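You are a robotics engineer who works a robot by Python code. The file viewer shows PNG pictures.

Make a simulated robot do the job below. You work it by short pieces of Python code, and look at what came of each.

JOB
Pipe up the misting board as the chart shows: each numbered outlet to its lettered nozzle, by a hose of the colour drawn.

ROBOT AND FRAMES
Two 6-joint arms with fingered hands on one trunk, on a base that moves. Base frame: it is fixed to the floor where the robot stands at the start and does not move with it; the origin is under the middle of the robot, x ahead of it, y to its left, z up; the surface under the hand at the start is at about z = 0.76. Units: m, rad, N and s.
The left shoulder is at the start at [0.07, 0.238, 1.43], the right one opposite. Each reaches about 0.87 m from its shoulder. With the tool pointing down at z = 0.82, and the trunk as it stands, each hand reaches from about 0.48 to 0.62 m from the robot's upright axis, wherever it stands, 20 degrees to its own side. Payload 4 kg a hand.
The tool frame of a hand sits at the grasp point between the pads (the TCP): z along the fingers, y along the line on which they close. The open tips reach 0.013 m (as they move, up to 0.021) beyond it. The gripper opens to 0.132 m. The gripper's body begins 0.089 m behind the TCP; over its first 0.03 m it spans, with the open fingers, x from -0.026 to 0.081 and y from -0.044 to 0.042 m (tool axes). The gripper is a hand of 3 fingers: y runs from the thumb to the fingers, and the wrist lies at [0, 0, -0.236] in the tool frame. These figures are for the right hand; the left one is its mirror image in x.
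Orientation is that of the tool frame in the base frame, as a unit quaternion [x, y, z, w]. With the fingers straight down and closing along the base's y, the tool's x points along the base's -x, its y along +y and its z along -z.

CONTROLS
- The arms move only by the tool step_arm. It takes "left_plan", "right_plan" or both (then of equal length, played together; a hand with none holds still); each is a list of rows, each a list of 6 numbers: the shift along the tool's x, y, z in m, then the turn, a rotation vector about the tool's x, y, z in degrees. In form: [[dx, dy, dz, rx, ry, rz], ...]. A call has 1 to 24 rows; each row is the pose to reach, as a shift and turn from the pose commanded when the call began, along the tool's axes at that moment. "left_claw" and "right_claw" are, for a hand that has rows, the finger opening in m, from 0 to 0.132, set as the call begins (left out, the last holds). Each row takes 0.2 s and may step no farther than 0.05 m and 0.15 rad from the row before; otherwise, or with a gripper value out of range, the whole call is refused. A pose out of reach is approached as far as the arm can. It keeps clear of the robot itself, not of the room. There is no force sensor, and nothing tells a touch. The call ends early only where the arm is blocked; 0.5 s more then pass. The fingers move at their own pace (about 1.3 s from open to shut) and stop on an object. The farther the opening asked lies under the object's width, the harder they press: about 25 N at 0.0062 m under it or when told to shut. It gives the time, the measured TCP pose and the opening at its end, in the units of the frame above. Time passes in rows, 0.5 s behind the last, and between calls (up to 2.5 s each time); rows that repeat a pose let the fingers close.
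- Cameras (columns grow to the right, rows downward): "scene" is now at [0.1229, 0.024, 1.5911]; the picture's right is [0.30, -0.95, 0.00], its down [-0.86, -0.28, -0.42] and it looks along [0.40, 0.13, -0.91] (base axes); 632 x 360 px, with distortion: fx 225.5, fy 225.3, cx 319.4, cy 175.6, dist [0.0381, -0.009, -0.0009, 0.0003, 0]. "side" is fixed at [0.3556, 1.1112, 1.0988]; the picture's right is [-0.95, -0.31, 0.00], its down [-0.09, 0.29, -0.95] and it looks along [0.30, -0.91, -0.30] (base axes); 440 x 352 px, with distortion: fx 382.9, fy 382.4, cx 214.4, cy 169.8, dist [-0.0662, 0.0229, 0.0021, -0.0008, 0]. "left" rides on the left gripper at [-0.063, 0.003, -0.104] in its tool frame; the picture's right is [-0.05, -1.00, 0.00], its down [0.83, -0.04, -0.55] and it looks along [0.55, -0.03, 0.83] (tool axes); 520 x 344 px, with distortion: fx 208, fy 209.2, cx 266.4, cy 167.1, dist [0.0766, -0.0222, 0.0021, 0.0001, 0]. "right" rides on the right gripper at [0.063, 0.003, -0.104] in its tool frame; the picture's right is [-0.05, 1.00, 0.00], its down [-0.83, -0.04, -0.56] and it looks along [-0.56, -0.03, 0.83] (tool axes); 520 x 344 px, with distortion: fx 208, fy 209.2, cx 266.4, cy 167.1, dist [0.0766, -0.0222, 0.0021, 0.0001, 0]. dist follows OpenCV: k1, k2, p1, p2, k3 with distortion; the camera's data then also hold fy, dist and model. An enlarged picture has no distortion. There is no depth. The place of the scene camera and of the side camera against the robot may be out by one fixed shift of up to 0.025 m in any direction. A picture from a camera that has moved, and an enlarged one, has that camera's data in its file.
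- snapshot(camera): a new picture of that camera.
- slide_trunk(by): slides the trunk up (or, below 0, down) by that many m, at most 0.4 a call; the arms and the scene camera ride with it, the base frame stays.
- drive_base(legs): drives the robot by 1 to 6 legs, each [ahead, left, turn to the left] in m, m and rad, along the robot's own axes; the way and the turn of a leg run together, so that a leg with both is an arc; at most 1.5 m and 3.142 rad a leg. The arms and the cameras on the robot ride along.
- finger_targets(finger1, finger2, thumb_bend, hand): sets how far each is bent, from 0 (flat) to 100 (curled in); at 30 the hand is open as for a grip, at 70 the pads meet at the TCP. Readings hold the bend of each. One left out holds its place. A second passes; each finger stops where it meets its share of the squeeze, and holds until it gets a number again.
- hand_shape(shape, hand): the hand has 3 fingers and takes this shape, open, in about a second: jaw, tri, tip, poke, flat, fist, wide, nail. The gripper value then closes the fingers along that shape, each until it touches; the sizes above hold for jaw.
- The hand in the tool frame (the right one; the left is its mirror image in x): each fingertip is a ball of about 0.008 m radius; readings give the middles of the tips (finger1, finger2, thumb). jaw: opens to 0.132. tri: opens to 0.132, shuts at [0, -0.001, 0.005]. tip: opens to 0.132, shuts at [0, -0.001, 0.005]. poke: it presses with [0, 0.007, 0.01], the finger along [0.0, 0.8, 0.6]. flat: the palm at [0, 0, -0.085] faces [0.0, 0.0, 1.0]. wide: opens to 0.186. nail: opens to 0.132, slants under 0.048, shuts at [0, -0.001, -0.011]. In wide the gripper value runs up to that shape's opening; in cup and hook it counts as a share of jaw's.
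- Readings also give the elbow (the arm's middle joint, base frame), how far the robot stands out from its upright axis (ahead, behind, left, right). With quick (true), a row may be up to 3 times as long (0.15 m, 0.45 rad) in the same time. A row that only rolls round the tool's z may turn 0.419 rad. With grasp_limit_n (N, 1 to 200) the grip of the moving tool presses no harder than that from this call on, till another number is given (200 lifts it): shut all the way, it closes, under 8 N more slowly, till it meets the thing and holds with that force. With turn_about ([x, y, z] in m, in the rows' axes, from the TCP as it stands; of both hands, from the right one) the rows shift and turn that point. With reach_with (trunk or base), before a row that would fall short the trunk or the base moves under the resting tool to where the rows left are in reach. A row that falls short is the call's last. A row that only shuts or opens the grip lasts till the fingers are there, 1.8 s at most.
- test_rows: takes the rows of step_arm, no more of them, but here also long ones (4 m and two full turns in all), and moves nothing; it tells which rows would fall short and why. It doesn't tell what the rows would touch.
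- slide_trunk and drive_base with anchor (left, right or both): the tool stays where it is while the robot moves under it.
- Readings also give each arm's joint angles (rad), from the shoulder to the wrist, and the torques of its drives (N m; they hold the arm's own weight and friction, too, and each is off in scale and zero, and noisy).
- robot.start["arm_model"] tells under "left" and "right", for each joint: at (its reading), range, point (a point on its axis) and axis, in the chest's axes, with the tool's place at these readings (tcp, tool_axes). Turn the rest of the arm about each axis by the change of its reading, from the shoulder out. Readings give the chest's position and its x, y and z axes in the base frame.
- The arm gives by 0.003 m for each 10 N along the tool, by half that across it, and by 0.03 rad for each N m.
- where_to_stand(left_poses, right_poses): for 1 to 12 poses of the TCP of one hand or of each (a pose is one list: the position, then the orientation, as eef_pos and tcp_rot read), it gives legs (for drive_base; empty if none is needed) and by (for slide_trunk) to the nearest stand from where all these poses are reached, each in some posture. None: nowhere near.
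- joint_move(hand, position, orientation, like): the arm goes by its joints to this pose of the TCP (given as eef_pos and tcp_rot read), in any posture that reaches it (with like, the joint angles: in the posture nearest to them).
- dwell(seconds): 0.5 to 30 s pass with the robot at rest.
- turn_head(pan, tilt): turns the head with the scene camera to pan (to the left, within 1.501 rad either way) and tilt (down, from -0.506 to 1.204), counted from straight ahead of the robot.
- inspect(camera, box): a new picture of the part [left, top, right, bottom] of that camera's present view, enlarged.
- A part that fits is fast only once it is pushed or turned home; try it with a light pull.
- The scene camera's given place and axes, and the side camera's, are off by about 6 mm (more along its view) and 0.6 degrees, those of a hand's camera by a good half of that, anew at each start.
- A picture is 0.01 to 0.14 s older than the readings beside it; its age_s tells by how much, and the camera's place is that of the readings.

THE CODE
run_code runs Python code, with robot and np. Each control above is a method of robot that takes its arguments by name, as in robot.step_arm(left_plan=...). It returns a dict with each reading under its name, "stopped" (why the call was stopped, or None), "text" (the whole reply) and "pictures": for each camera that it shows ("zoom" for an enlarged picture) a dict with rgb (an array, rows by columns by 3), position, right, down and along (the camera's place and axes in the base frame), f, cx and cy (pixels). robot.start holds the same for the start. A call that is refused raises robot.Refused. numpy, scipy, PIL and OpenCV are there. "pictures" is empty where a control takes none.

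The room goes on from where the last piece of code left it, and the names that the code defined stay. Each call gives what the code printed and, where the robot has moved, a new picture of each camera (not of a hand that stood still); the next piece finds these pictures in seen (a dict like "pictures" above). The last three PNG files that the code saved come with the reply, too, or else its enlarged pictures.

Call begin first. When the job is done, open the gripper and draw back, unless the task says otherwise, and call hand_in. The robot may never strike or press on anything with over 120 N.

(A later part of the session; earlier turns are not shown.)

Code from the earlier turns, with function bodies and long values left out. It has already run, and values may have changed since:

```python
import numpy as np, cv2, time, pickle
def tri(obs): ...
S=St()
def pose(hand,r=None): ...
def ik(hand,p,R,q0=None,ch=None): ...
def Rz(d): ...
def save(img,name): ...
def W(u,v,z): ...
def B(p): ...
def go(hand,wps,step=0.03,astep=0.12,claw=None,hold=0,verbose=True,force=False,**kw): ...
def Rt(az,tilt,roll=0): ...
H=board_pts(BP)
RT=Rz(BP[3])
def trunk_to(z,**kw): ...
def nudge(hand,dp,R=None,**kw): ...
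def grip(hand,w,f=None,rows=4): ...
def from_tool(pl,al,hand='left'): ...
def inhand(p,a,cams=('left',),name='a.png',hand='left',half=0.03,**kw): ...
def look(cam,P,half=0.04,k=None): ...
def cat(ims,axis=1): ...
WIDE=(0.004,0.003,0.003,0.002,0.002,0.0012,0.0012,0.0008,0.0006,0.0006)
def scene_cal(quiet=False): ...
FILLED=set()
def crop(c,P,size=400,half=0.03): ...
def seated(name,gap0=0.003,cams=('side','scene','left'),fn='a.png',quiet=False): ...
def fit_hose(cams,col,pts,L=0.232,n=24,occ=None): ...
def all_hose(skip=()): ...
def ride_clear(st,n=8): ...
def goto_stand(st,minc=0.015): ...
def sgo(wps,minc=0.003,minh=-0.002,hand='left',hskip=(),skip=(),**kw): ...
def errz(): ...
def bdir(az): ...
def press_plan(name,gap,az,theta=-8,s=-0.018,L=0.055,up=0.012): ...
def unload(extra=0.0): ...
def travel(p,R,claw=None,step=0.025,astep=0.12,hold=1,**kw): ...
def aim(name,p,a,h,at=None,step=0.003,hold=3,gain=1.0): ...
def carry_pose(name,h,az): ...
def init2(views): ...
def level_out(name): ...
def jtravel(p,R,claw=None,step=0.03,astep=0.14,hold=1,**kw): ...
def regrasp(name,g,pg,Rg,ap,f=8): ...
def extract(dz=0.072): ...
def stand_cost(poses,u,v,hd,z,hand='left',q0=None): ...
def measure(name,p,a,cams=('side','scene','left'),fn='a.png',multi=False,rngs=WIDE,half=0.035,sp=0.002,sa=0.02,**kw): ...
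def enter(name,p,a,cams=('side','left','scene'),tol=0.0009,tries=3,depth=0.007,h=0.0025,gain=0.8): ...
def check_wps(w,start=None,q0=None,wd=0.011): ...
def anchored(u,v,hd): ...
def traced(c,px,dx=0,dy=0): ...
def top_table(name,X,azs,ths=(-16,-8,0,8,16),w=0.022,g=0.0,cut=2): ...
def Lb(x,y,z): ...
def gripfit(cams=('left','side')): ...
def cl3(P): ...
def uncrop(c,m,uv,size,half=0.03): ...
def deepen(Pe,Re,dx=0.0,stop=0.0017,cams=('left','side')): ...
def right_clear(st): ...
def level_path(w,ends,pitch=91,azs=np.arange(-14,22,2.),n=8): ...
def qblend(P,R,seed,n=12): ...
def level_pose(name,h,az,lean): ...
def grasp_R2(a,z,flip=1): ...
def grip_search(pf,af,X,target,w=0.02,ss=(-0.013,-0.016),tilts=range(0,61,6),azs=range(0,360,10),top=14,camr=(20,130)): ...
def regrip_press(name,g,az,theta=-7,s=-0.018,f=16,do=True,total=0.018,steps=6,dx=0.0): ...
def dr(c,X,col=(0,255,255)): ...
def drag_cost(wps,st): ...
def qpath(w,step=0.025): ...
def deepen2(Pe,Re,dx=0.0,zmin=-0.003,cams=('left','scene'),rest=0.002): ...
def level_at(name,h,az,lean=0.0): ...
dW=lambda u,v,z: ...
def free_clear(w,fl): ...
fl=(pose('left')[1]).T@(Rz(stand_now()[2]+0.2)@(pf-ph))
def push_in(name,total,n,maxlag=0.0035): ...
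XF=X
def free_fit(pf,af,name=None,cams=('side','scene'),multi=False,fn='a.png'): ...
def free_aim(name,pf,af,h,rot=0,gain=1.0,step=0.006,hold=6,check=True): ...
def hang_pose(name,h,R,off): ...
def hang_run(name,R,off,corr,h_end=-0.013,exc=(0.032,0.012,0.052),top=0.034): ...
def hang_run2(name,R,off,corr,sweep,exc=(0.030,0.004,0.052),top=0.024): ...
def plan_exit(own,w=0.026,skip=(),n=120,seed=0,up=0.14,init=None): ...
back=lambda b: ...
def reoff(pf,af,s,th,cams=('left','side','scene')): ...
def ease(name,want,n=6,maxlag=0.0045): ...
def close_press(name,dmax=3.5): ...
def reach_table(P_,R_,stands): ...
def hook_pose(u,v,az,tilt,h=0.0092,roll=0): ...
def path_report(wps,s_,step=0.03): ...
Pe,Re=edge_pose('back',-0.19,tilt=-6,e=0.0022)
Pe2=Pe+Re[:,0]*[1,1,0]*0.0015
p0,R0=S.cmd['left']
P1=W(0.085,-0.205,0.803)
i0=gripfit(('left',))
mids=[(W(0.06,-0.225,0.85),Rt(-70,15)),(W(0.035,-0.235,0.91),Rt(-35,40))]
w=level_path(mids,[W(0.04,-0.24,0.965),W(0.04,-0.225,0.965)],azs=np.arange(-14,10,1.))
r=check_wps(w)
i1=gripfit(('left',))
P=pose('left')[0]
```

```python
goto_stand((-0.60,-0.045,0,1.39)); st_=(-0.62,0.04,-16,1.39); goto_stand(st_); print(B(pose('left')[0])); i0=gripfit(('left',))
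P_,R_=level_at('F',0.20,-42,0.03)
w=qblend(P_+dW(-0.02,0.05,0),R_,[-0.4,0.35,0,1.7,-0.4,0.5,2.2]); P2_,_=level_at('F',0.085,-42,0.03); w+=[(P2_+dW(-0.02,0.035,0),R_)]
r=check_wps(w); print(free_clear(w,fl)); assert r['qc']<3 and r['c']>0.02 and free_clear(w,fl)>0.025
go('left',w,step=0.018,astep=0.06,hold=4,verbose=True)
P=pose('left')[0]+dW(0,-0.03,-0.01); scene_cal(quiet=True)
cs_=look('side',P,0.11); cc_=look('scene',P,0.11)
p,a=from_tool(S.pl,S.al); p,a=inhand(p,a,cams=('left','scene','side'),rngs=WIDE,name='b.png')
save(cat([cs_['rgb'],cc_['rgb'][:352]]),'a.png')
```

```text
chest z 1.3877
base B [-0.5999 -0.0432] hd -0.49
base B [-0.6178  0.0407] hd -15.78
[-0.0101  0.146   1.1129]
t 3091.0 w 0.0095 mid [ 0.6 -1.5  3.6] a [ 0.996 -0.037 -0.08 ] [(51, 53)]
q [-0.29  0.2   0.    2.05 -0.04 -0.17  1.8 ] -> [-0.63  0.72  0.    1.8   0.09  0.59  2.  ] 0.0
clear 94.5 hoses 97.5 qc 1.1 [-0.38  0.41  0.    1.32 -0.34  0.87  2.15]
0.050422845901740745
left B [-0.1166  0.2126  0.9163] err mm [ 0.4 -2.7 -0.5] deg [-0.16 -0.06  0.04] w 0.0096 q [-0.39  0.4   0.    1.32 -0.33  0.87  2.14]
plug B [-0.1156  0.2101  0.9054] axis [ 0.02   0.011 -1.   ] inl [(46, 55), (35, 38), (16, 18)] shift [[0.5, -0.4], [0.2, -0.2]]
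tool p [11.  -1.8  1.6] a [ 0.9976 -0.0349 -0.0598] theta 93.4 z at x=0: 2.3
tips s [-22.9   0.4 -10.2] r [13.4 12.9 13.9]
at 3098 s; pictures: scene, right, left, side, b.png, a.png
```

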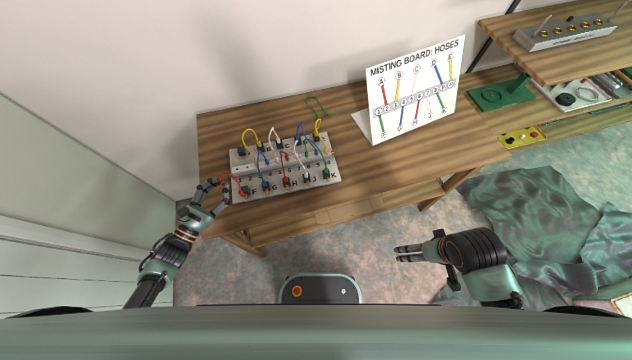

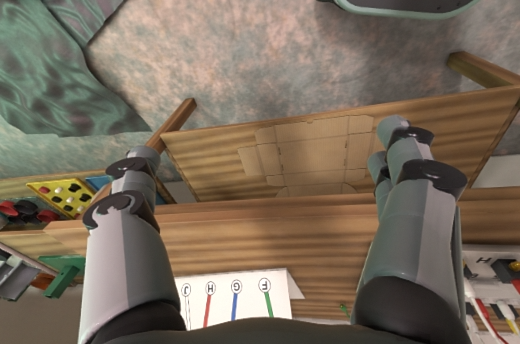

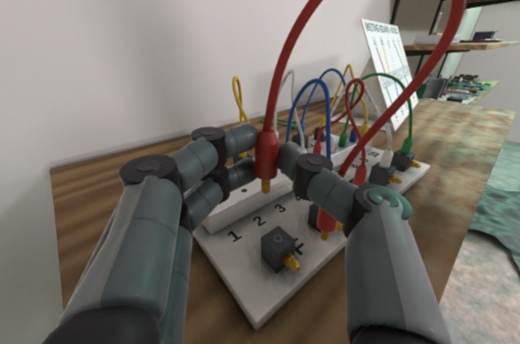

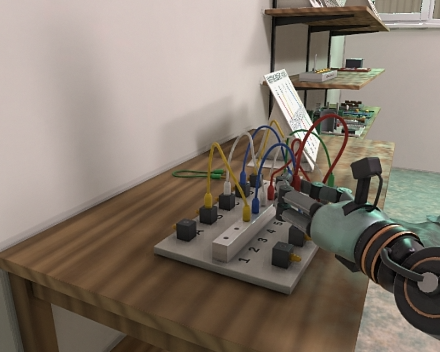

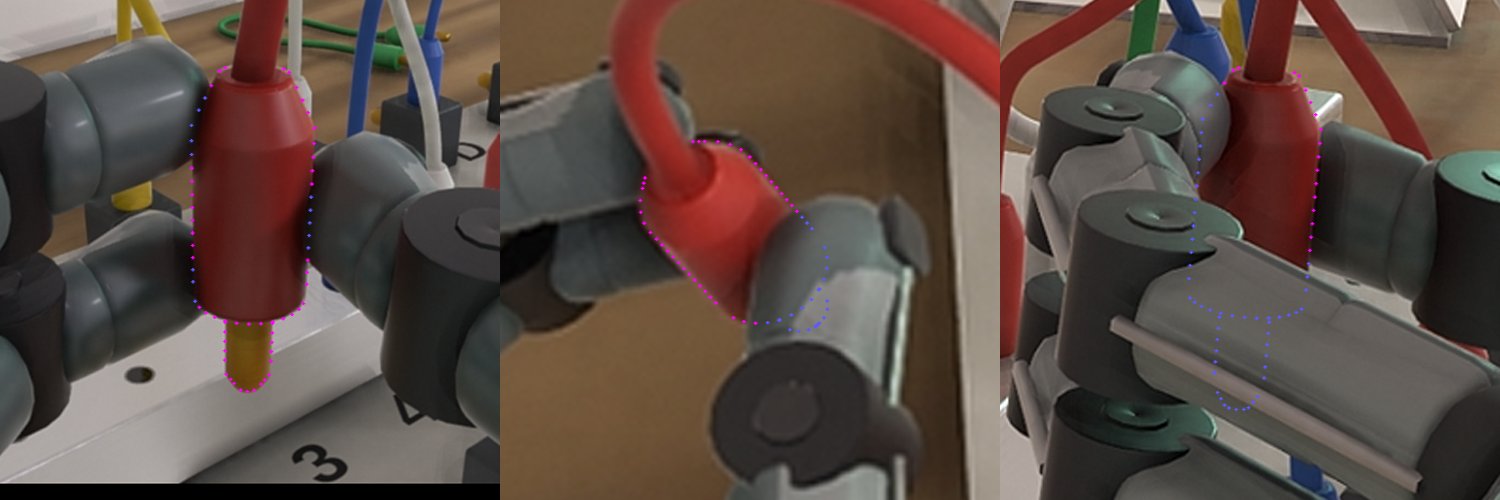

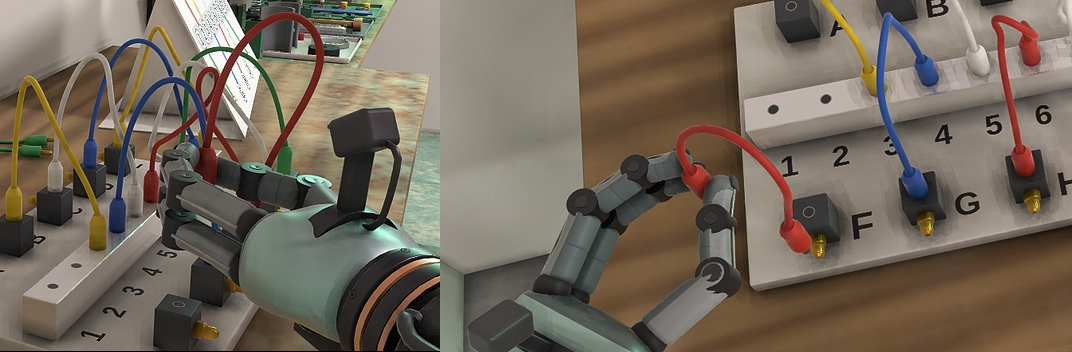

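```python
P1_,R_=level_at('F',0.04,-35,0.03); P2_,_=level_at('F',0.009,-35,0.03)
w=[(P1_+dW(-0.006,0.006,0),R_),(P2_,R_)]; r=check_wps(w)
go('left',w,step=0.008,hold=3,verbose=False)
p,a=from_tool(S.pl,S.al); p,a,e=measure('F',p,a,cams=('left','scene','side'),fn=None)
p,a=aim('F',p,a,0.003,gain=0.9); p,a,e=measure('F',p,a,cams=('left','scene','side'))
```

```text
clear 14.3 hoses 52.9 qc 0.0 [-0.17  0.22  0.    0.94 -0.36  0.93  1.99]
tip-hole mm [ 1.43 -0.33  7.22] axis [-0.029  0.026] vs hand [ 1.2  0.8 -0.1] [(39, 56), (35, 39), (21, 21)] [1, 2, 0]
tip-hole mm [-0.87 -0.36  2.49] axis [-0.03   0.033] vs hand [-0.4  0.5  0.6] [(33, 58), (38, 40), (18, 22)] [0, 2, 0]
at 3103 s; pictures: scene, left, side, a.png
```

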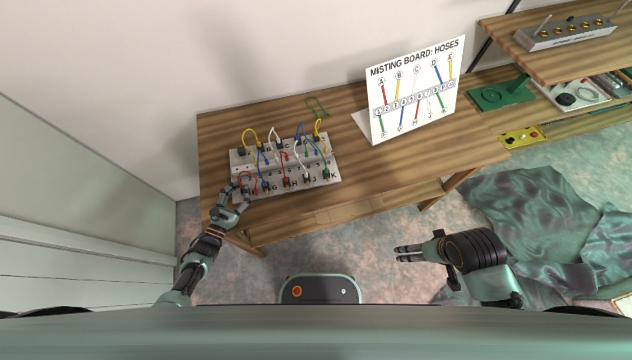

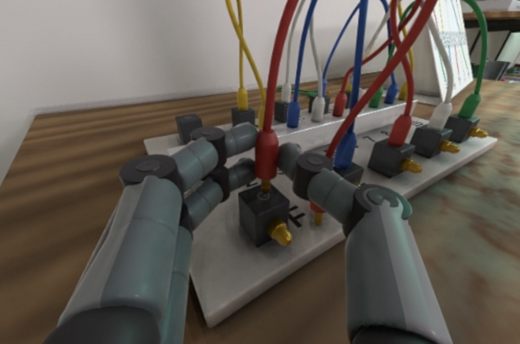

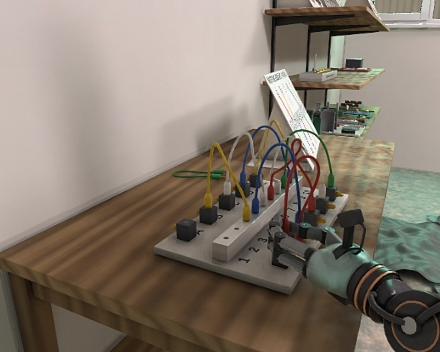

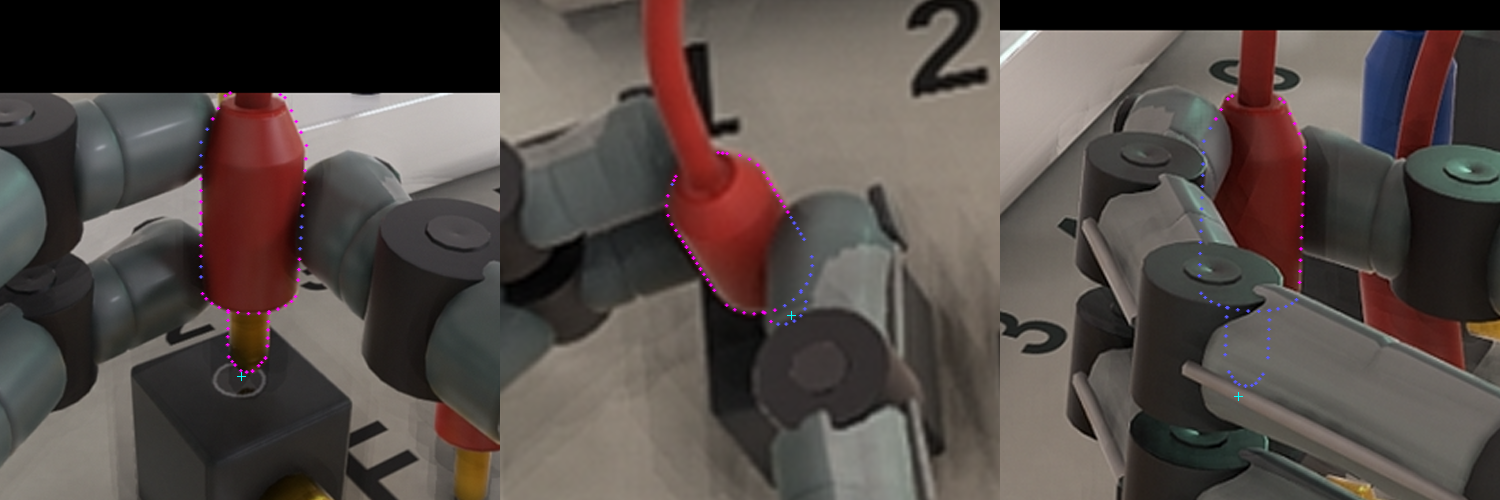

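```python
nudge('left',bdir(50)*0.0013+[0,0,-0.001],step=0.002,hold=3,verbose=False)
Pq=H['F']+[0,0,0.008]; i0=crop(look('left',Pq,0.025),Pq,260,0.022)
ims=push_in('F',0.0075,5,maxlag=0.003); save(cat([i0]+ims),'a.png'); print(errz())
```

```text
down 2.0 lag -0.5 [[-11.3, 12.2, 5.6], [12.0, 10.7, 4.9], [0.4, -15.1, 4.3]]
down 2.5 lag 0.5 [[-11.3, 12.2, 5.6], [12.0, 10.7, 4.9], [0.4, -15.1, 4.3]]
down 3.7 lag 0.8 [[-11.3, 12.2, 5.6], [12.0, 10.7, 4.9], [0.4, -15.1, 4.3]]
down 5.4 lag 0.6 [[-11.3, 12.2, 5.6], [12.0, 10.7, 4.9], [0.4, -15.1, 4.3]]
down 6.5 lag 1.0 [[-11.3, 12.2, 5.6], [12.0, 10.7, 4.9], [0.4, -15.1, 4.3]]
-0.00035264516437383264
at 3108 s; pictures: scene, left, side, a.png
```

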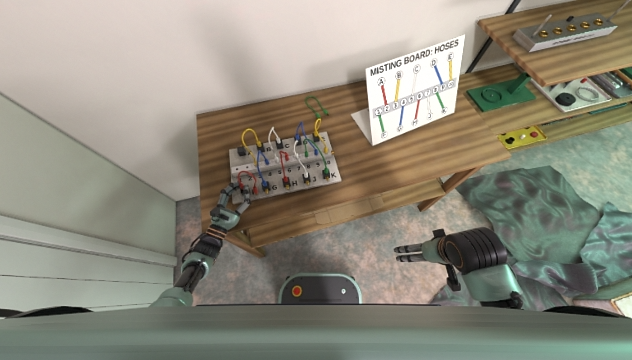

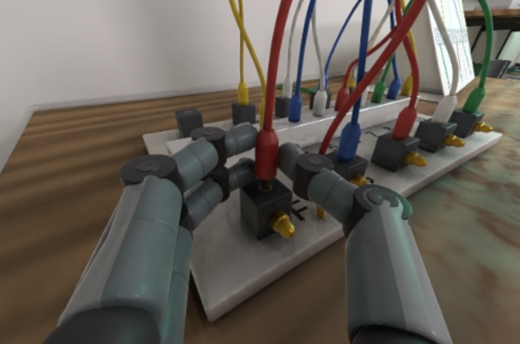

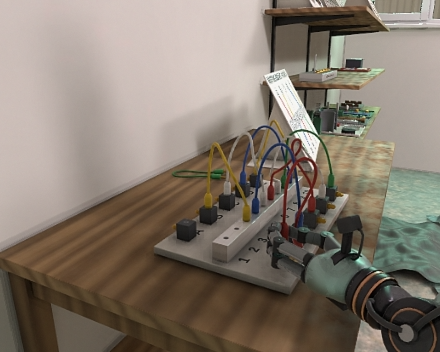

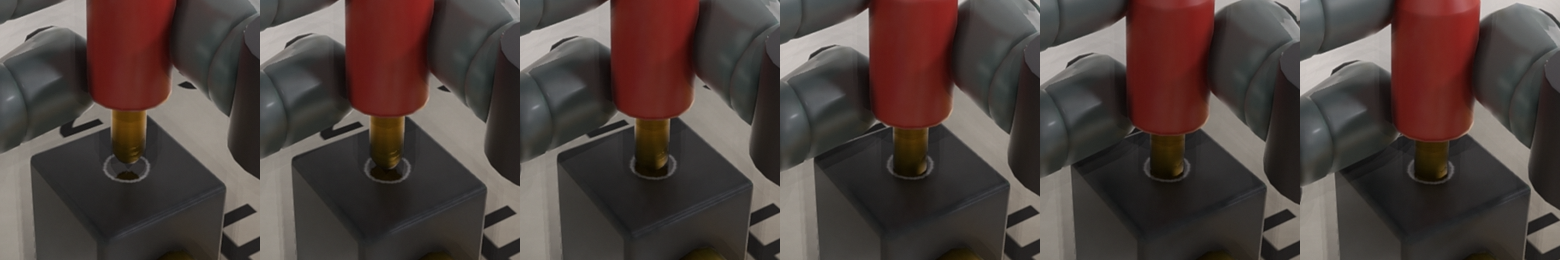

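```python
ims=push_in('F',0.0045,3,maxlag=0.0028); save(cat(ims),'a.png'); print(errz())
```

```text
down 0.8 lag 0.7 [[-12.5, 11.2, 5.1], [12.0, 10.7, 4.9], [0.4, -15.1, 4.3]]
down 3.4 lag -0.4 [[-12.5, 11.2, 5.1], [12.0, 10.7, 4.9], [0.4, -15.1, 4.3]]
down 4.0 lag 0.5 [[-12.5, 11.2, 5.1], [12.0, 10.7, 4.9], [0.4, -15.1, 4.3]]
0.00014735483562600127
at 3110 s; pictures: scene, left, side, a.png
```

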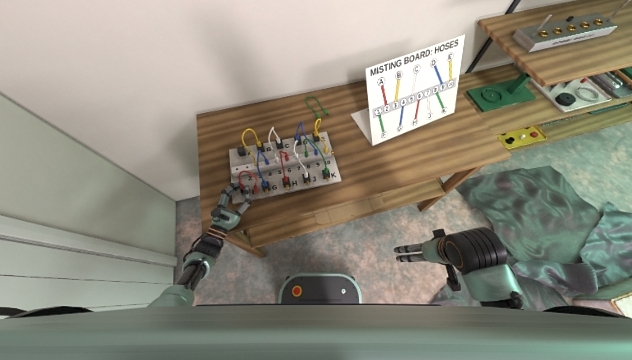

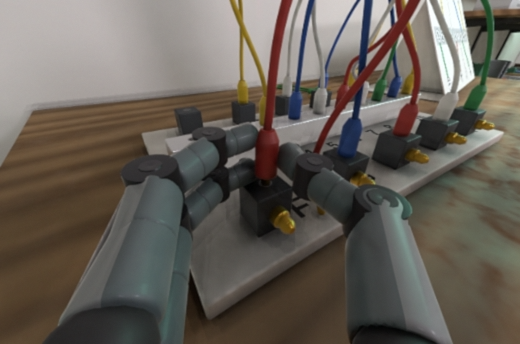

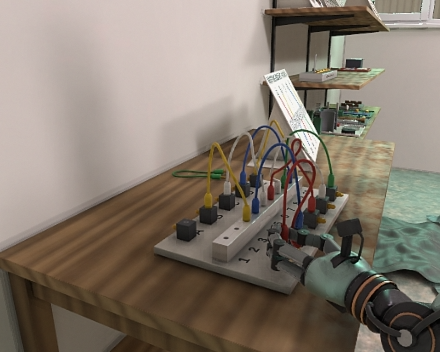

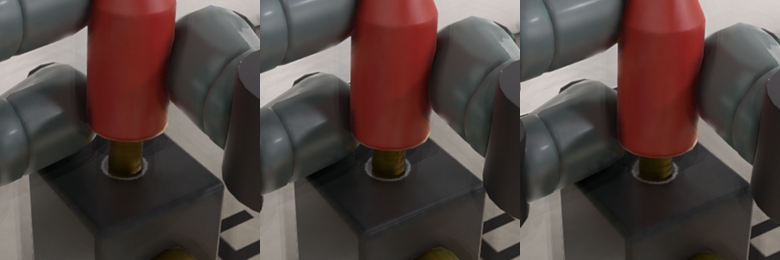

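```python
ims=push_in('F',0.003,2,maxlag=0.0015)
unload(); grip('left',0.022,rows=5); Pq=H['F']+[0,0,0.012]
save(cat(ims+[crop(look('left',Pq,0.03),Pq,260,0.028)]),'c.png')
cs3=level_out('F'); P=H['F']+dW(-0.01,-0.03,0.04)
cs_=look('side',P,0.09); cc_=look('scene',P,0.09); cl_=cs3[2]
save(cat([cs_['rgb'],cc_['rgb'][:352]]),'a.png'); save(cl_['rgb'],'b.png')
```

```text
down 0.3 lag 1.2 [[-12.5, 11.2, 5.1], [12.0, 10.7, 4.9], [0.4, -15.1, 4.3]]
down -0.1 lag 3.1 [[-12.5, 11.2, 5.1], [12.1, 10.0, 4.5], [0.4, -15.1, 4.3]]
grip 0.0219 [63.0, 62.0, 63.0] [[-12.4, 19.0, 6.0], [11.3, 19.9, 5.2], [-0.8, -20.4, 3.7]]
lag 0.0017380211559580917
at 3118 s; pictures: scene, left, side, c.png, a.png, b.png
```

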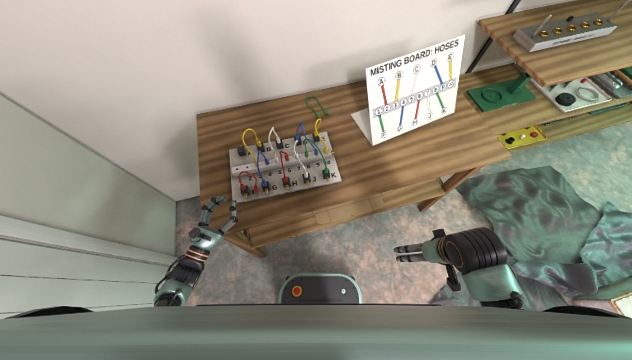

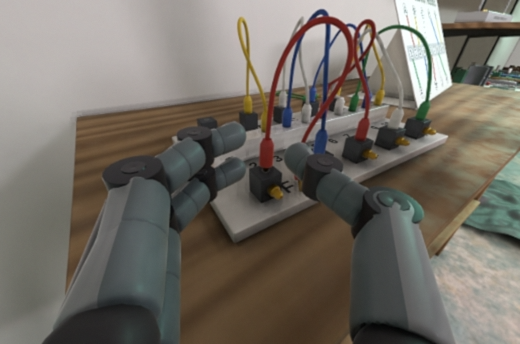

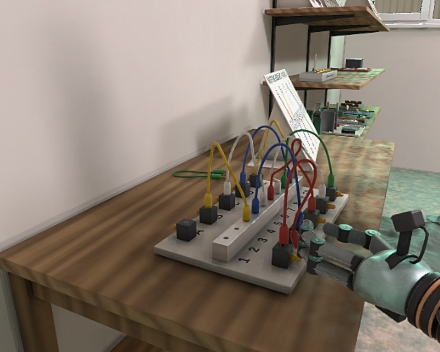

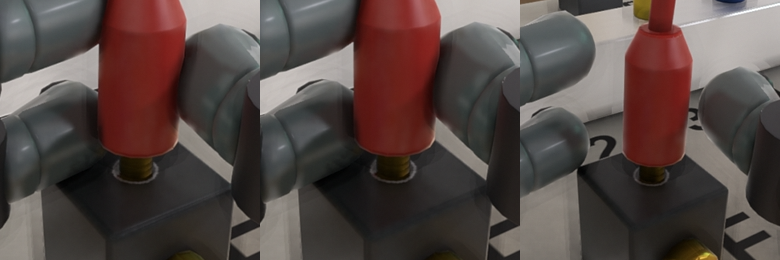

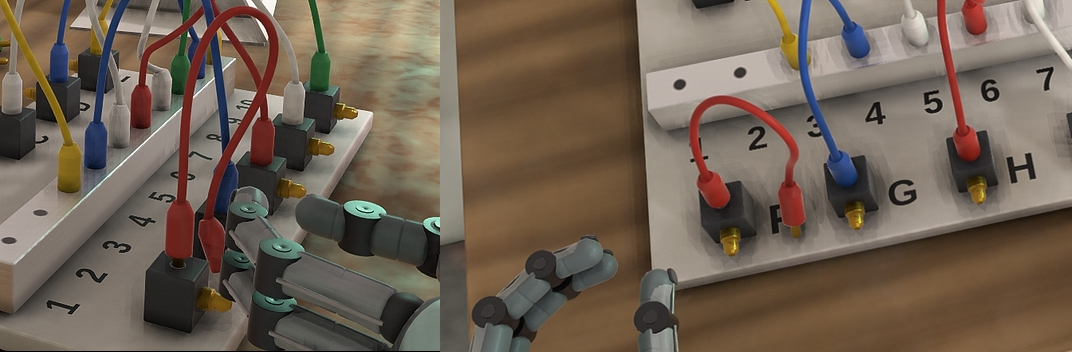

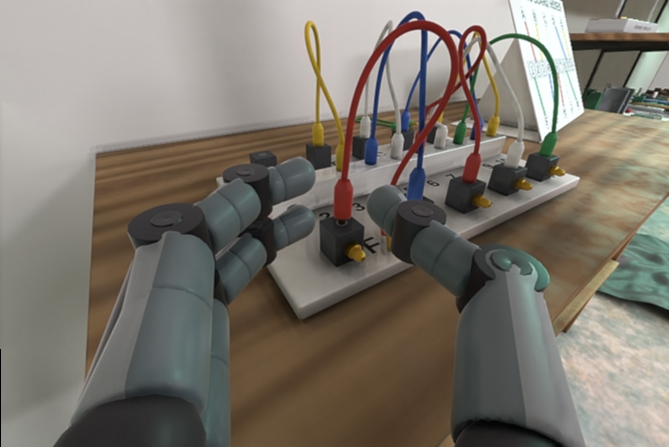

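```python
c1=traced(cs_,[(181,201),(183,130),(192,70),(210,27),(240,11),(266,22),(274,55),(262,100),(235,150),(215,190),(210,218)])
c2=traced(cc_,[(705,174),(696,150),(696,118),(715,100),(742,108),(775,128),(795,155),(790,186)],dx=440)
c3=traced(cl_,[(345,179),(350,120),(364,70),(388,37),(418,25),(445,37),(455,65),(440,110),(410,155),(393,187)])
rear=tri([(cc_,(790-440,186)),(cs_,(210,218))]); print(B(rear[0]),rear[1])
A0=H['F']+[0,0,0.0345]
X=fit_hose([c1,c2,c3],'red',np.vstack([A0,XF[6:-6:6],rear[0]])); XF2=X
print(np.round(B(X[::4]),3)); save(cat([dr(cs_,X),dr(cc_,X)[:351]]),'a.png')
d=(X[20]-X[0])@RT; print('heading',np.degrees(np.arctan2(d[1],d[0])))
HOSES['cur']=X; top_table('F',X,[50,58,65,72],ths=(-12,-8,-4),g=0.0065,w=0.028)
pg,Rg,ap=press_plan('F',0.0065,62,theta=-8); pA,RA,_=press_plan('A',0.0,-40,theta=-8)
res=[]
for hd in(0,-8):
  for u in(-0.505,):
    for v in(-0.18,-0.22,-0.26):
      for z in(1.33,1.36):
        s_=(u,v,hd,z); c_,qs=stand_cost([ap[0],(pg,Rg),(pg+[0,0,0.09],Rg),(W(0.0,0.24,0.93),Rt(20,-8)),(pA+[0,0,0.09],RA),(pA-[0,0,0.01],RA)],*s_)
        res.append((round(c_,2),s_,round(right_clear(s_),3),np.round(qs[1],2),np.round(qs[-1],2)))
for r in sorted(res,key=lambda t:t[0])[:6]: print(r)
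```

```text
[-0.0997  0.1326  0.8137] [0.0004, 0.0004]
[[-0.095  0.176  0.841]
 [-0.092  0.172  0.861]
 [-0.091  0.168  0.882]
 [-0.091  0.161  0.901]
 [-0.094  0.151  0.92 ]
 [-0.104  0.136  0.931]
 [-0.117  0.121  0.926]
 [-0.122  0.113  0.908]
 [-0.12   0.114  0.887]
 [-0.113  0.118  0.867]
 [-0.105  0.122  0.848]
 [-0.1    0.127  0.829]]
heading -102.64869345269915
50 [(-12, 14, 14, 48, 0), (-8, 14, 12, 47, 0), (-4, 15, 6, 44, 0)]
58 [(-12, 13, 14, 49, 0), (-8, 14, 14, 49, 0), (-4, 15, 8, 49, 0)]
65 [(-12, 13, 14, 50, 0), (-8, 14, 13, 50, 0), (-4, 14, 8, 50, 0)]
72 [(-12, 13, 14, 53, 0), (-8, 14, 13, 52, 0), (-4, 14, 7, 51, 0)]
(np.float64(0.35), (-0.505, -0.22, 0, 1.36), np.float64(0.083), array([ 0.03,  0.55,  0.  ,  1.55,  0.67, -1.66,  2.6 ]), array([ 0.79,  0.21,  0.  ,  0.5 ,  0.04, -1.4 ,  0.66]))
(np.float64(0.55), (-0.505, -0.26, 0, 1.33), np.float64(0.054), array([ 0.04,  0.69,  0.  ,  1.55,  0.81, -1.67,  2.6 ]), array([ 0.79,  0.28,  0.  ,  0.58,  0.09, -1.48,  0.6 ]))
(np.float64(0.71), (-0.505, -0.18, 0, 1.36), np.float64(0.083), array([ 0.03,  0.45,  0.  ,  1.62,  0.58, -1.71,  2.64]), array([ 0.74,  0.15,  0.  ,  0.62,  0.01, -1.46,  0.72]))
(np.float64(0.94), (-0.505, -0.22, 0, 1.33), np.float64(0.054), array([ 0.03,  0.6 ,  0.  ,  1.63,  0.73, -1.72,  2.66]), array([ 0.73,  0.22,  0.  ,  0.71,  0.06, -1.54,  0.67]))
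(np.float64(1.21), (-0.505, -0.26, 0, 1.36), np.float64(0.083), array([ 0.05,  0.63,  0.  ,  1.47,  0.75, -1.61,  2.54]), array([ 0.95,  0.27,  0.  ,  0.19,  0.04, -1.23,  0.59]))
(np.float64(1.26), (-0.505, -0.22, -8, 1.36), np.float64(0.095), array([-0.21,  0.83,  0.  ,  1.63,  0.95, -1.45,  2.77]), array([ 0.56,  0.38,  0.  ,  0.83,  0.22, -1.52,  0.72]))
at 3118 s; pictures: a.png
```

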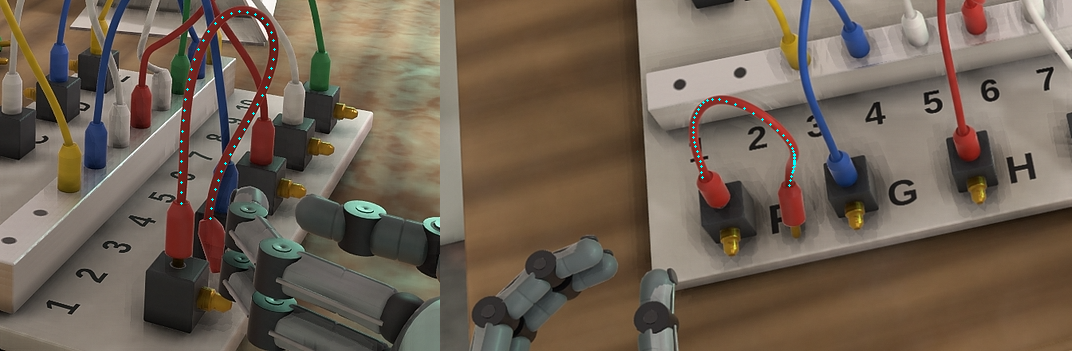

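```python
st=(-0.508,-0.22,0,1.355); pg,Rg,ap=press_plan('F',0.0065,64,theta=-8)
p0,R0=S.cmd['left']
sgo((W(-0.19,0.25,0.96),R0),step=0.025,verbose=False)
jtravel(W(-0.15,0.21,1.02),Rt(-25,35),claw=0.028,hold=0)
print(ride_clear(st)); goto_stand(st); travel(ap[0][0]-[0,0,0.015],Rg); scene_cal(quiet=True)
regrasp('F',0.0065,pg,Rg,ap)
```

```text
jroute try 0 clear 152.1 hoses 62.2 qc 1.22 [-0.44  0.82  0.    2.42  0.48 -1.2   2.03]
left B [-0.1499  0.2102  1.0184] err mm [ 0.1  0.2 -1.6] deg [ 0.19 -0.01  0.08] w 0.0268 q [-0.45  0.81  0.    2.43  0.47 -1.21  2.03]
[np.float64(0.07952092689598834), np.float64(0.03902453352965807)]
base B [-0.5075 -0.219 ] hd 0.03
chest z 1.3553
route try 0 clear 124.4 hoses 20.3 qc 0.00 [ 0.21  0.75  0.    1.6   0.89 -1.86  2.69]
left B [-0.0678  0.2255  0.9478] err mm [-1.2  1.4 -2.3] deg [-0.25  0.2   0.08] w 0.0268 q [ 0.19  0.77  0.    1.62  0.91 -1.85  2.71]
clear 13.6 hoses 8.9 qc 0.0
  off [ 1.2 -3.3  1.2] [(50, 51)]
  off [-0.6  0.  -0.1] [(43, 51)]
grip 0.0034 [68.0, 70.0, 68.0] [[-12.5, 9.9, 5.9], [12.4, 6.5, 4.7], [-0.3, -10.7, 4.3]]
F gap mm 6.58 axis [-0.001  0.032 -0.999] xy [ 0.4 -0. ] [(24, 28), (25, 27), (18, 19)]
[-3.6  2.  22. ] [-0.1701  0.0162  0.9853]
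at 3139 s; pictures: scene, right, left, side, a.png
```

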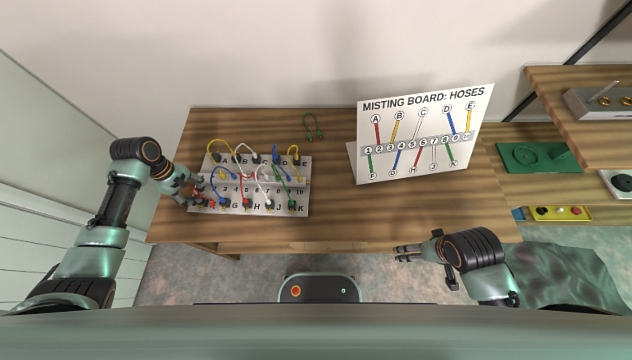

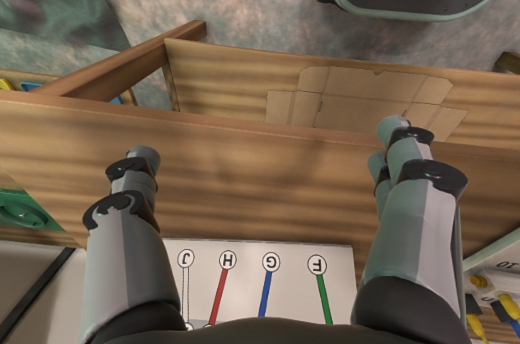

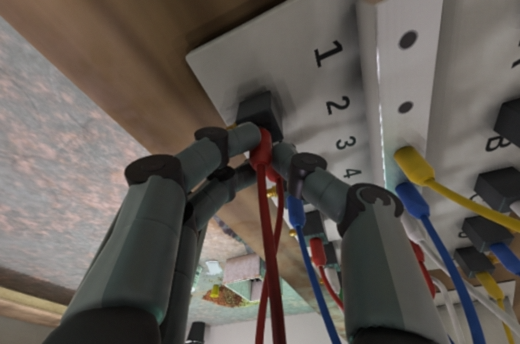

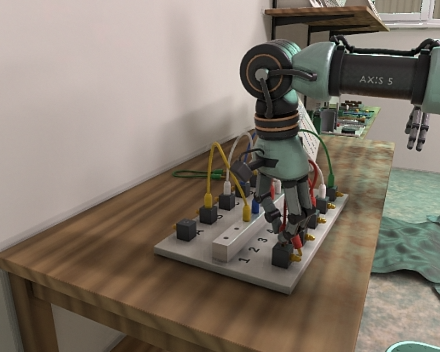

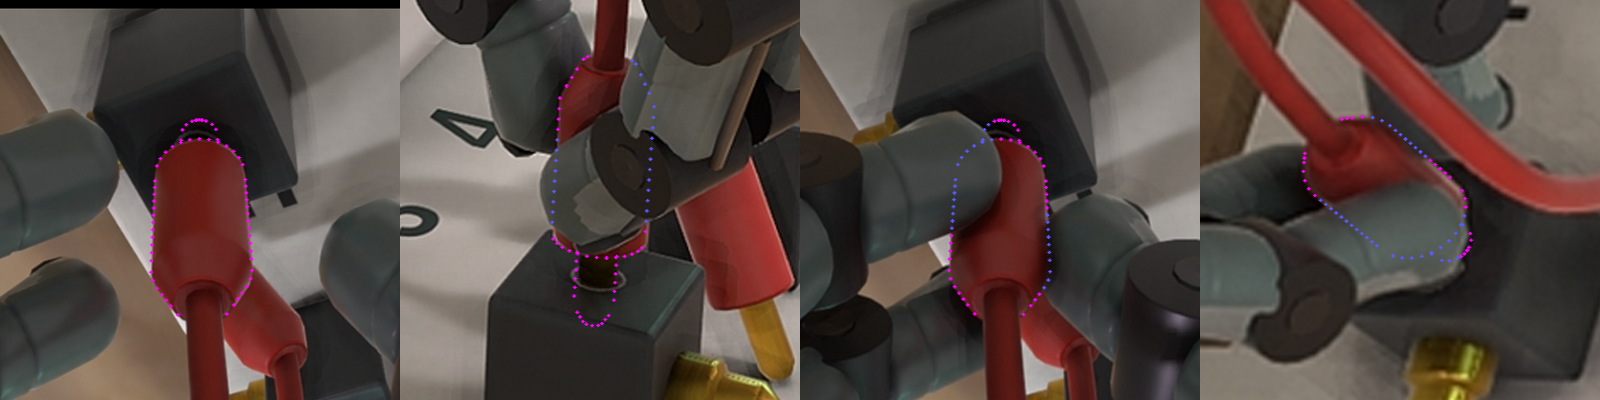

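```python
p,a=extract(0.085); FILLED.discard('F'); oth=all_hose()
for az in range(-80,20,10):
    P_,R_=carry_pose('A',-0.008,az); q,e,m=ik('left',P_,R_,[0.7,0.2,0,0.6,0.1,-1.4,1.3+az/57],None)
    print(az,'A: clear %.1f hoses %.1f (open %.1f) (high %.1f)'%(clearance(P_,R_,0.006)[0]*1000,hose_clear(P_,R_,oth,0.006)*1000,hose_clear(P_,R_,oth,0.022)*1000,hose_clear(P_+[0,0,0.05],R_,oth,0.006)*1000),np.round(q,2),round(e,4))
print(B(Lb(0.04,0.205,0.7755)))
Pq=pose('left')[0]+dW(-0.02,-0.04,-0.04); cs_=look('side',Pq,0.06); cc_=look('scene',Pq,0.06); save(cat([cs_['rgb'],cc_['rgb'][:351]]),'a.png')
```

```text
plug B [-0.0941  0.1754  0.8978] axis [ 0.075  0.008 -0.997] inl [(23, 46), (31, 42), (26, 34)] shift [[-0.6, -0.1], [0.4, -0.3]]
tool p [-4.   2.2 21.8] a [-0.1848 -0.062   0.9808] theta 11.2 z at x=0: 0.6
tips s [-14.5 -19.8 -17. ] r [13.2 13.3 14. ]
-80 A: clear 11.6 hoses -5.2 (open -5.2) (high 8.9) [ 0.58  0.19  0.    0.94 -0.03 -1.47  0.03] 0.0
-70 A: clear 11.6 hoses -6.1 (open -6.1) (high 2.8) [ 0.61  0.19  0.    0.88 -0.04 -1.48  0.2 ] 0.0
-60 A: clear 11.6 hoses -5.6 (open -5.6) (high -0.8) [ 0.66  0.18  0.    0.81 -0.05 -1.49  0.37] 0.0
-50 A: clear 11.7 hoses -3.5 (open -3.5) (high -2.0) [ 0.7   0.18  0.    0.73 -0.06 -1.49  0.54] 0.0
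-40 A: clear 11.8 hoses 0.2 (open 0.2) (high -2.2) [ 0.75  0.18  0.    0.64 -0.05 -1.48  0.71] 0.0
-30 A: clear 11.8 hoses 4.6 (open 4.6) (high -0.5) [ 0.82  0.18  0.    0.53 -0.04 -1.46  0.87] 0.0
-20 A: clear 11.7 hoses 10.0 (open 10.0) (high 2.6) [ 0.9   0.18  0.    0.38 -0.03 -1.41  1.04] 0.0
-10 A: clear 11.6 hoses 12.2 (open 9.0) (high 7.5) [ 1.    0.19  0.    0.19 -0.02 -1.34  1.19] 0.0019
0 A: clear 11.6 hoses 14.5 (open 11.6) (high 14.5) [ 1.    0.2   0.    0.19  0.01 -1.34  1.35] 0.0052
10 A: clear 11.6 hoses 20.3 (open 18.0) (high 22.8) [ 1.    0.21  0.    0.19  0.04 -1.35  1.5 ] 0.0079
[0.0353 0.2233 0.7755]
at 3144 s; pictures: scene, left, side, a.png
```

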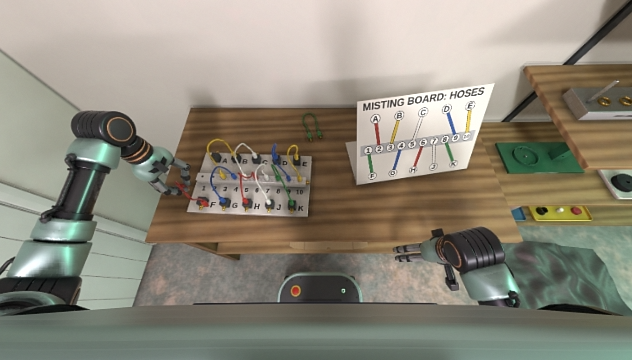

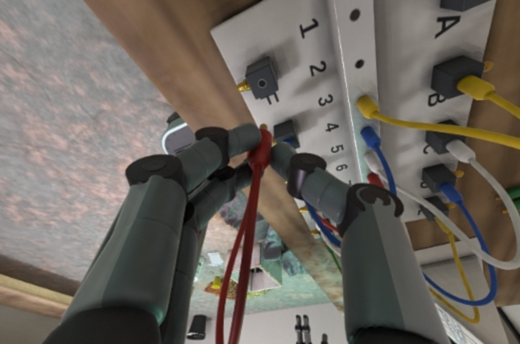

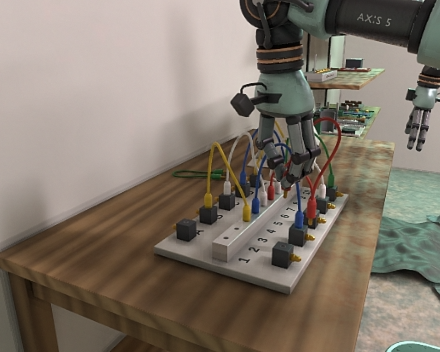

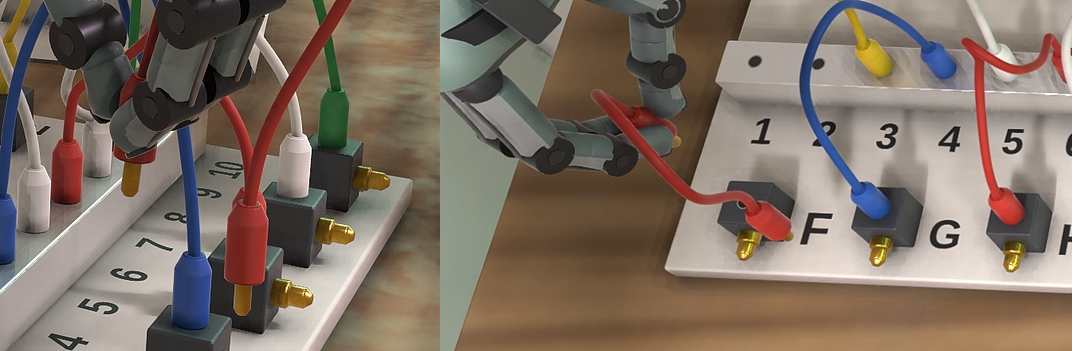

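```python
pf,af=init2([(cs_,(243,315),(247,200)),(cc_,(792-440,238),(755-440,207))]); pf,af=free_fit(pf,af,multi=True)
ph,ah=from_tool(S.pl,S.al); Rm=pose('left')[1]; fo=pf-ph
azA=-24; P0,RA=carry_pose('A',0.085,azA)
yaw=np.degrees(np.arctan2((RA@Rm.T)[1,0],(RA@Rm.T)[0,0])); foA=Rz(yaw)@fo; print('yaw',yaw,'landing',B(H['A']+foA)[:2])
off=W(0.047,0.203,0)-(H['A']+foA); off[2]=0; print('bias',off@RT)
P1,_=carry_pose('A',0.026,azA); P2,_=carry_pose('A',0.011,azA); pc,Rc=S.cmd['left']
w=[(pc+dW(0.025,0.045,0.01),Rc),(W(0.02,0.255,P0[2]),Rz(40)@RA),(P0+off+dW(0,0.012,0),RA),(P0+off-[0,0,0.02],RA)]; w2=[(P1+off,RA),(P2,RA)]
r=check_wps(w+w2+[carry_pose('A',-0.009,azA)],wd=0.006); fl2=Rm.T@fo; print(free_clear(w+w2,fl2))
```

```text
t 3143.1 free tip [-0.1247  0.1347  0.8298] axis [-0.011  0.016 -1.   ] free-held [-30.5 -40.9 -54. ] [(67, 70), (63, 64)] 
yaw -88.08871365717015 landing [0.0389 0.1972]
bias [0.0081 0.0058 0.    ]
clear 10.8 hoses 7.5 qc 0.0 [ 0.86  0.18  0.    0.44 -0.04 -1.43  0.97]
0.053004392776452476
at 3144 s; pictures: a.png
```

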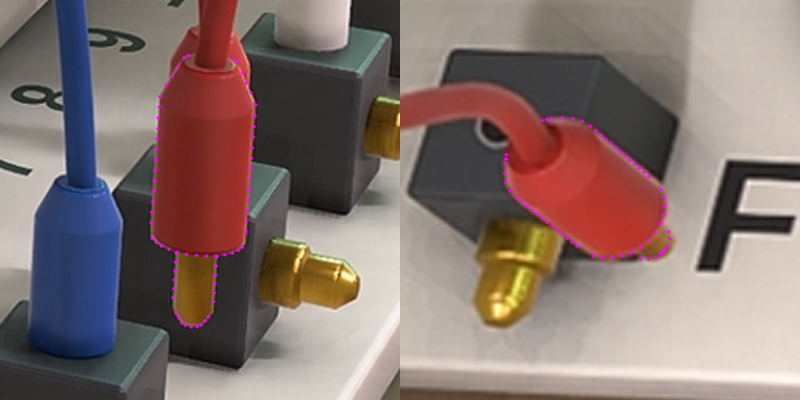

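```python
off=off+dW(0,0.003,0); w=[(pc+dW(0.025,0.045,0.01),Rc),(W(0.02,0.255,P0[2]),Rz(40)@RA),(P0+off+dW(0,0.012,0),RA),(P0+off-[0,0,0.02],RA)]; w2=[(P1+off,RA),(P2,RA)]
go('left',w,step=0.014,astep=0.07,verbose=False); go('left',w2,step=0.004,hold=3,verbose=False)
p,a=from_tool(S.pl,S.al); p,a,e=measure('A',p,a,cams=('side','left','scene'))
P=H['A']+dW(-0.03,0.02,0.04); save(cat([look('side',P,0.085)['rgb'],look('scene',P,0.085)['rgb'][:351]]),'b.png')
```

```text
tip-hole mm [ 0.62 -2.75 10.87] axis [ 0.004 -0.003] vs hand [ 0.3 -1.6 -0.5] [(38, 48), (30, 41), (19, 35)] [1, 1, 3]
at 3155 s; pictures: scene, left, side, a.png, b.png
```

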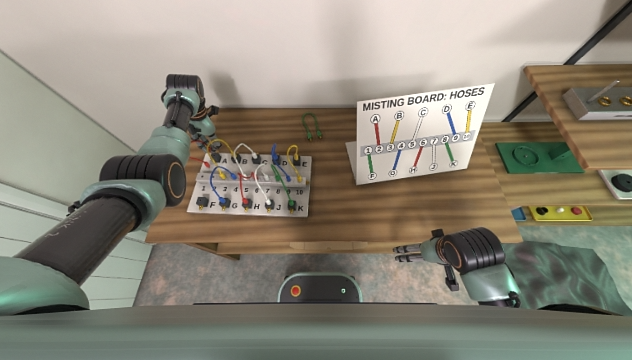

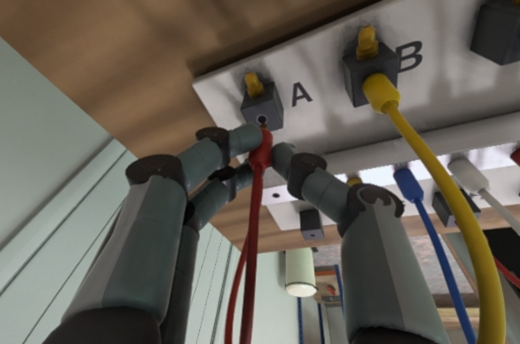

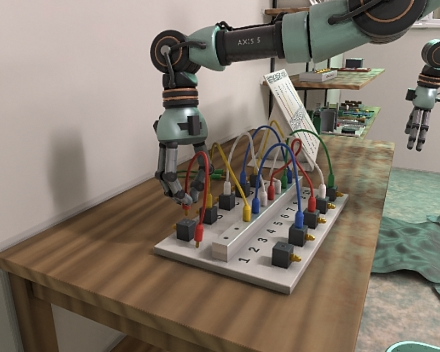

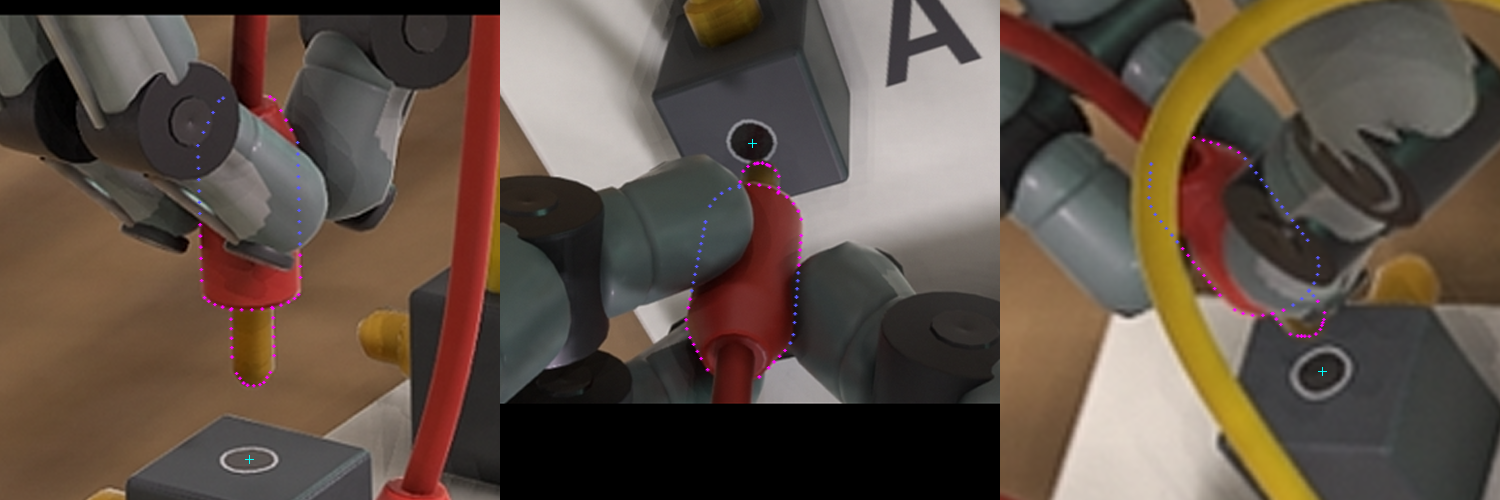

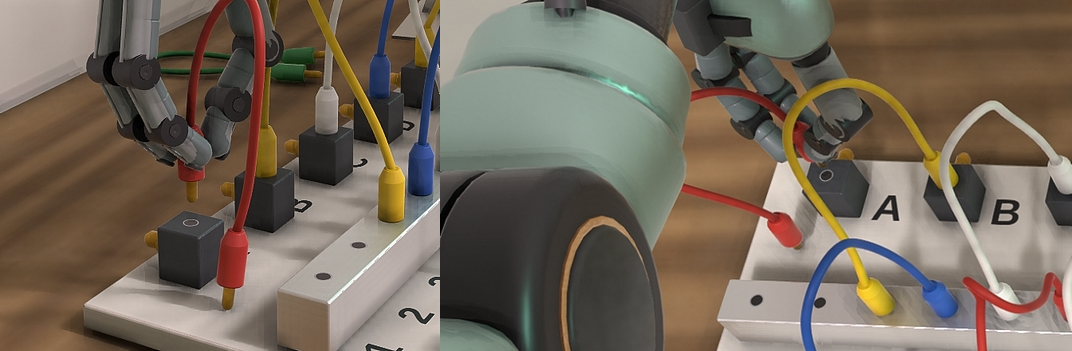

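```python
g,p,a=enter('A',p,a,depth=0.006); import shutil; ims0=None
g,p,a=seated('A',g,cams=('side','left','scene'),fn=None)
if g>0.0072: ease('A',g-0.0068)
save(look('side',P,0.085)['rgb'],'b.png')
```

```text
tip-hole mm [-0.42  1.05  3.21] axis [-0.021  0.036] vs hand [-1.  -0.8  0.6] [(37, 48), (24, 36), (22, 34)] [1, 0, 2]
tip-hole mm [-0.55  1.23  3.2 ] axis [-0.022  0.039] vs hand [-1.1 -0.7  0.5] [(36, 48), (25, 36), (20, 34)] [1, 0, 3]
tip-hole mm [-0.14 -0.06  1.72] axis [-0.019  0.039] vs hand [-1.   0.1  0.3] [(39, 48), (24, 37), (23, 38)] [1, 1, 3]
lag change 1.1 gap by the hand 9.1 [[-12.7, 10.7, 5.3], [12.0, 7.2, 5.4], [-0.3, -10.7, 4.3]]
A gap mm 9.51 axis [-0.041  0.055 -0.998] xy [ 0.5 -0.9] [(28, 37), (25, 28), (19, 25)]
[ 1.6 -2.2  1.3] 0.0 [[-12.7, 10.7, 5.3], [12.0, 7.2, 5.4], [-0.3, -10.7, 4.3]]
[ 2.1 -0.9  0.8] 1.7 [[-12.7, 10.7, 5.3], [12.0, 7.2, 5.4], [-0.3, -10.7, 4.3]]
[ 1.8 -1.   1.7] 2.0 [[-12.7, 10.7, 5.3], [12.0, 7.2, 5.4], [-0.3, -10.7, 4.3]]
[ 0.8 -1.6  3.2] 1.7 [[-12.7, 10.7, 5.3], [12.1, 6.3, 4.8], [-0.3, -10.7, 4.3]]
[ 1.4 -2.9  3.8] 2.3 [[-12.7, 10.7, 5.3], [12.6, 5.5, 3.8], [-0.6, -10.5, 4.4]]
[ 1.7 -1.1  3.9] 3.4 [[-12.7, 10.7, 5.3], [12.3, 7.8, 5.3], [-0.3, -10.3, 2.3]]
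at 3164 s; pictures: scene, left, side, a.png, b.png
```

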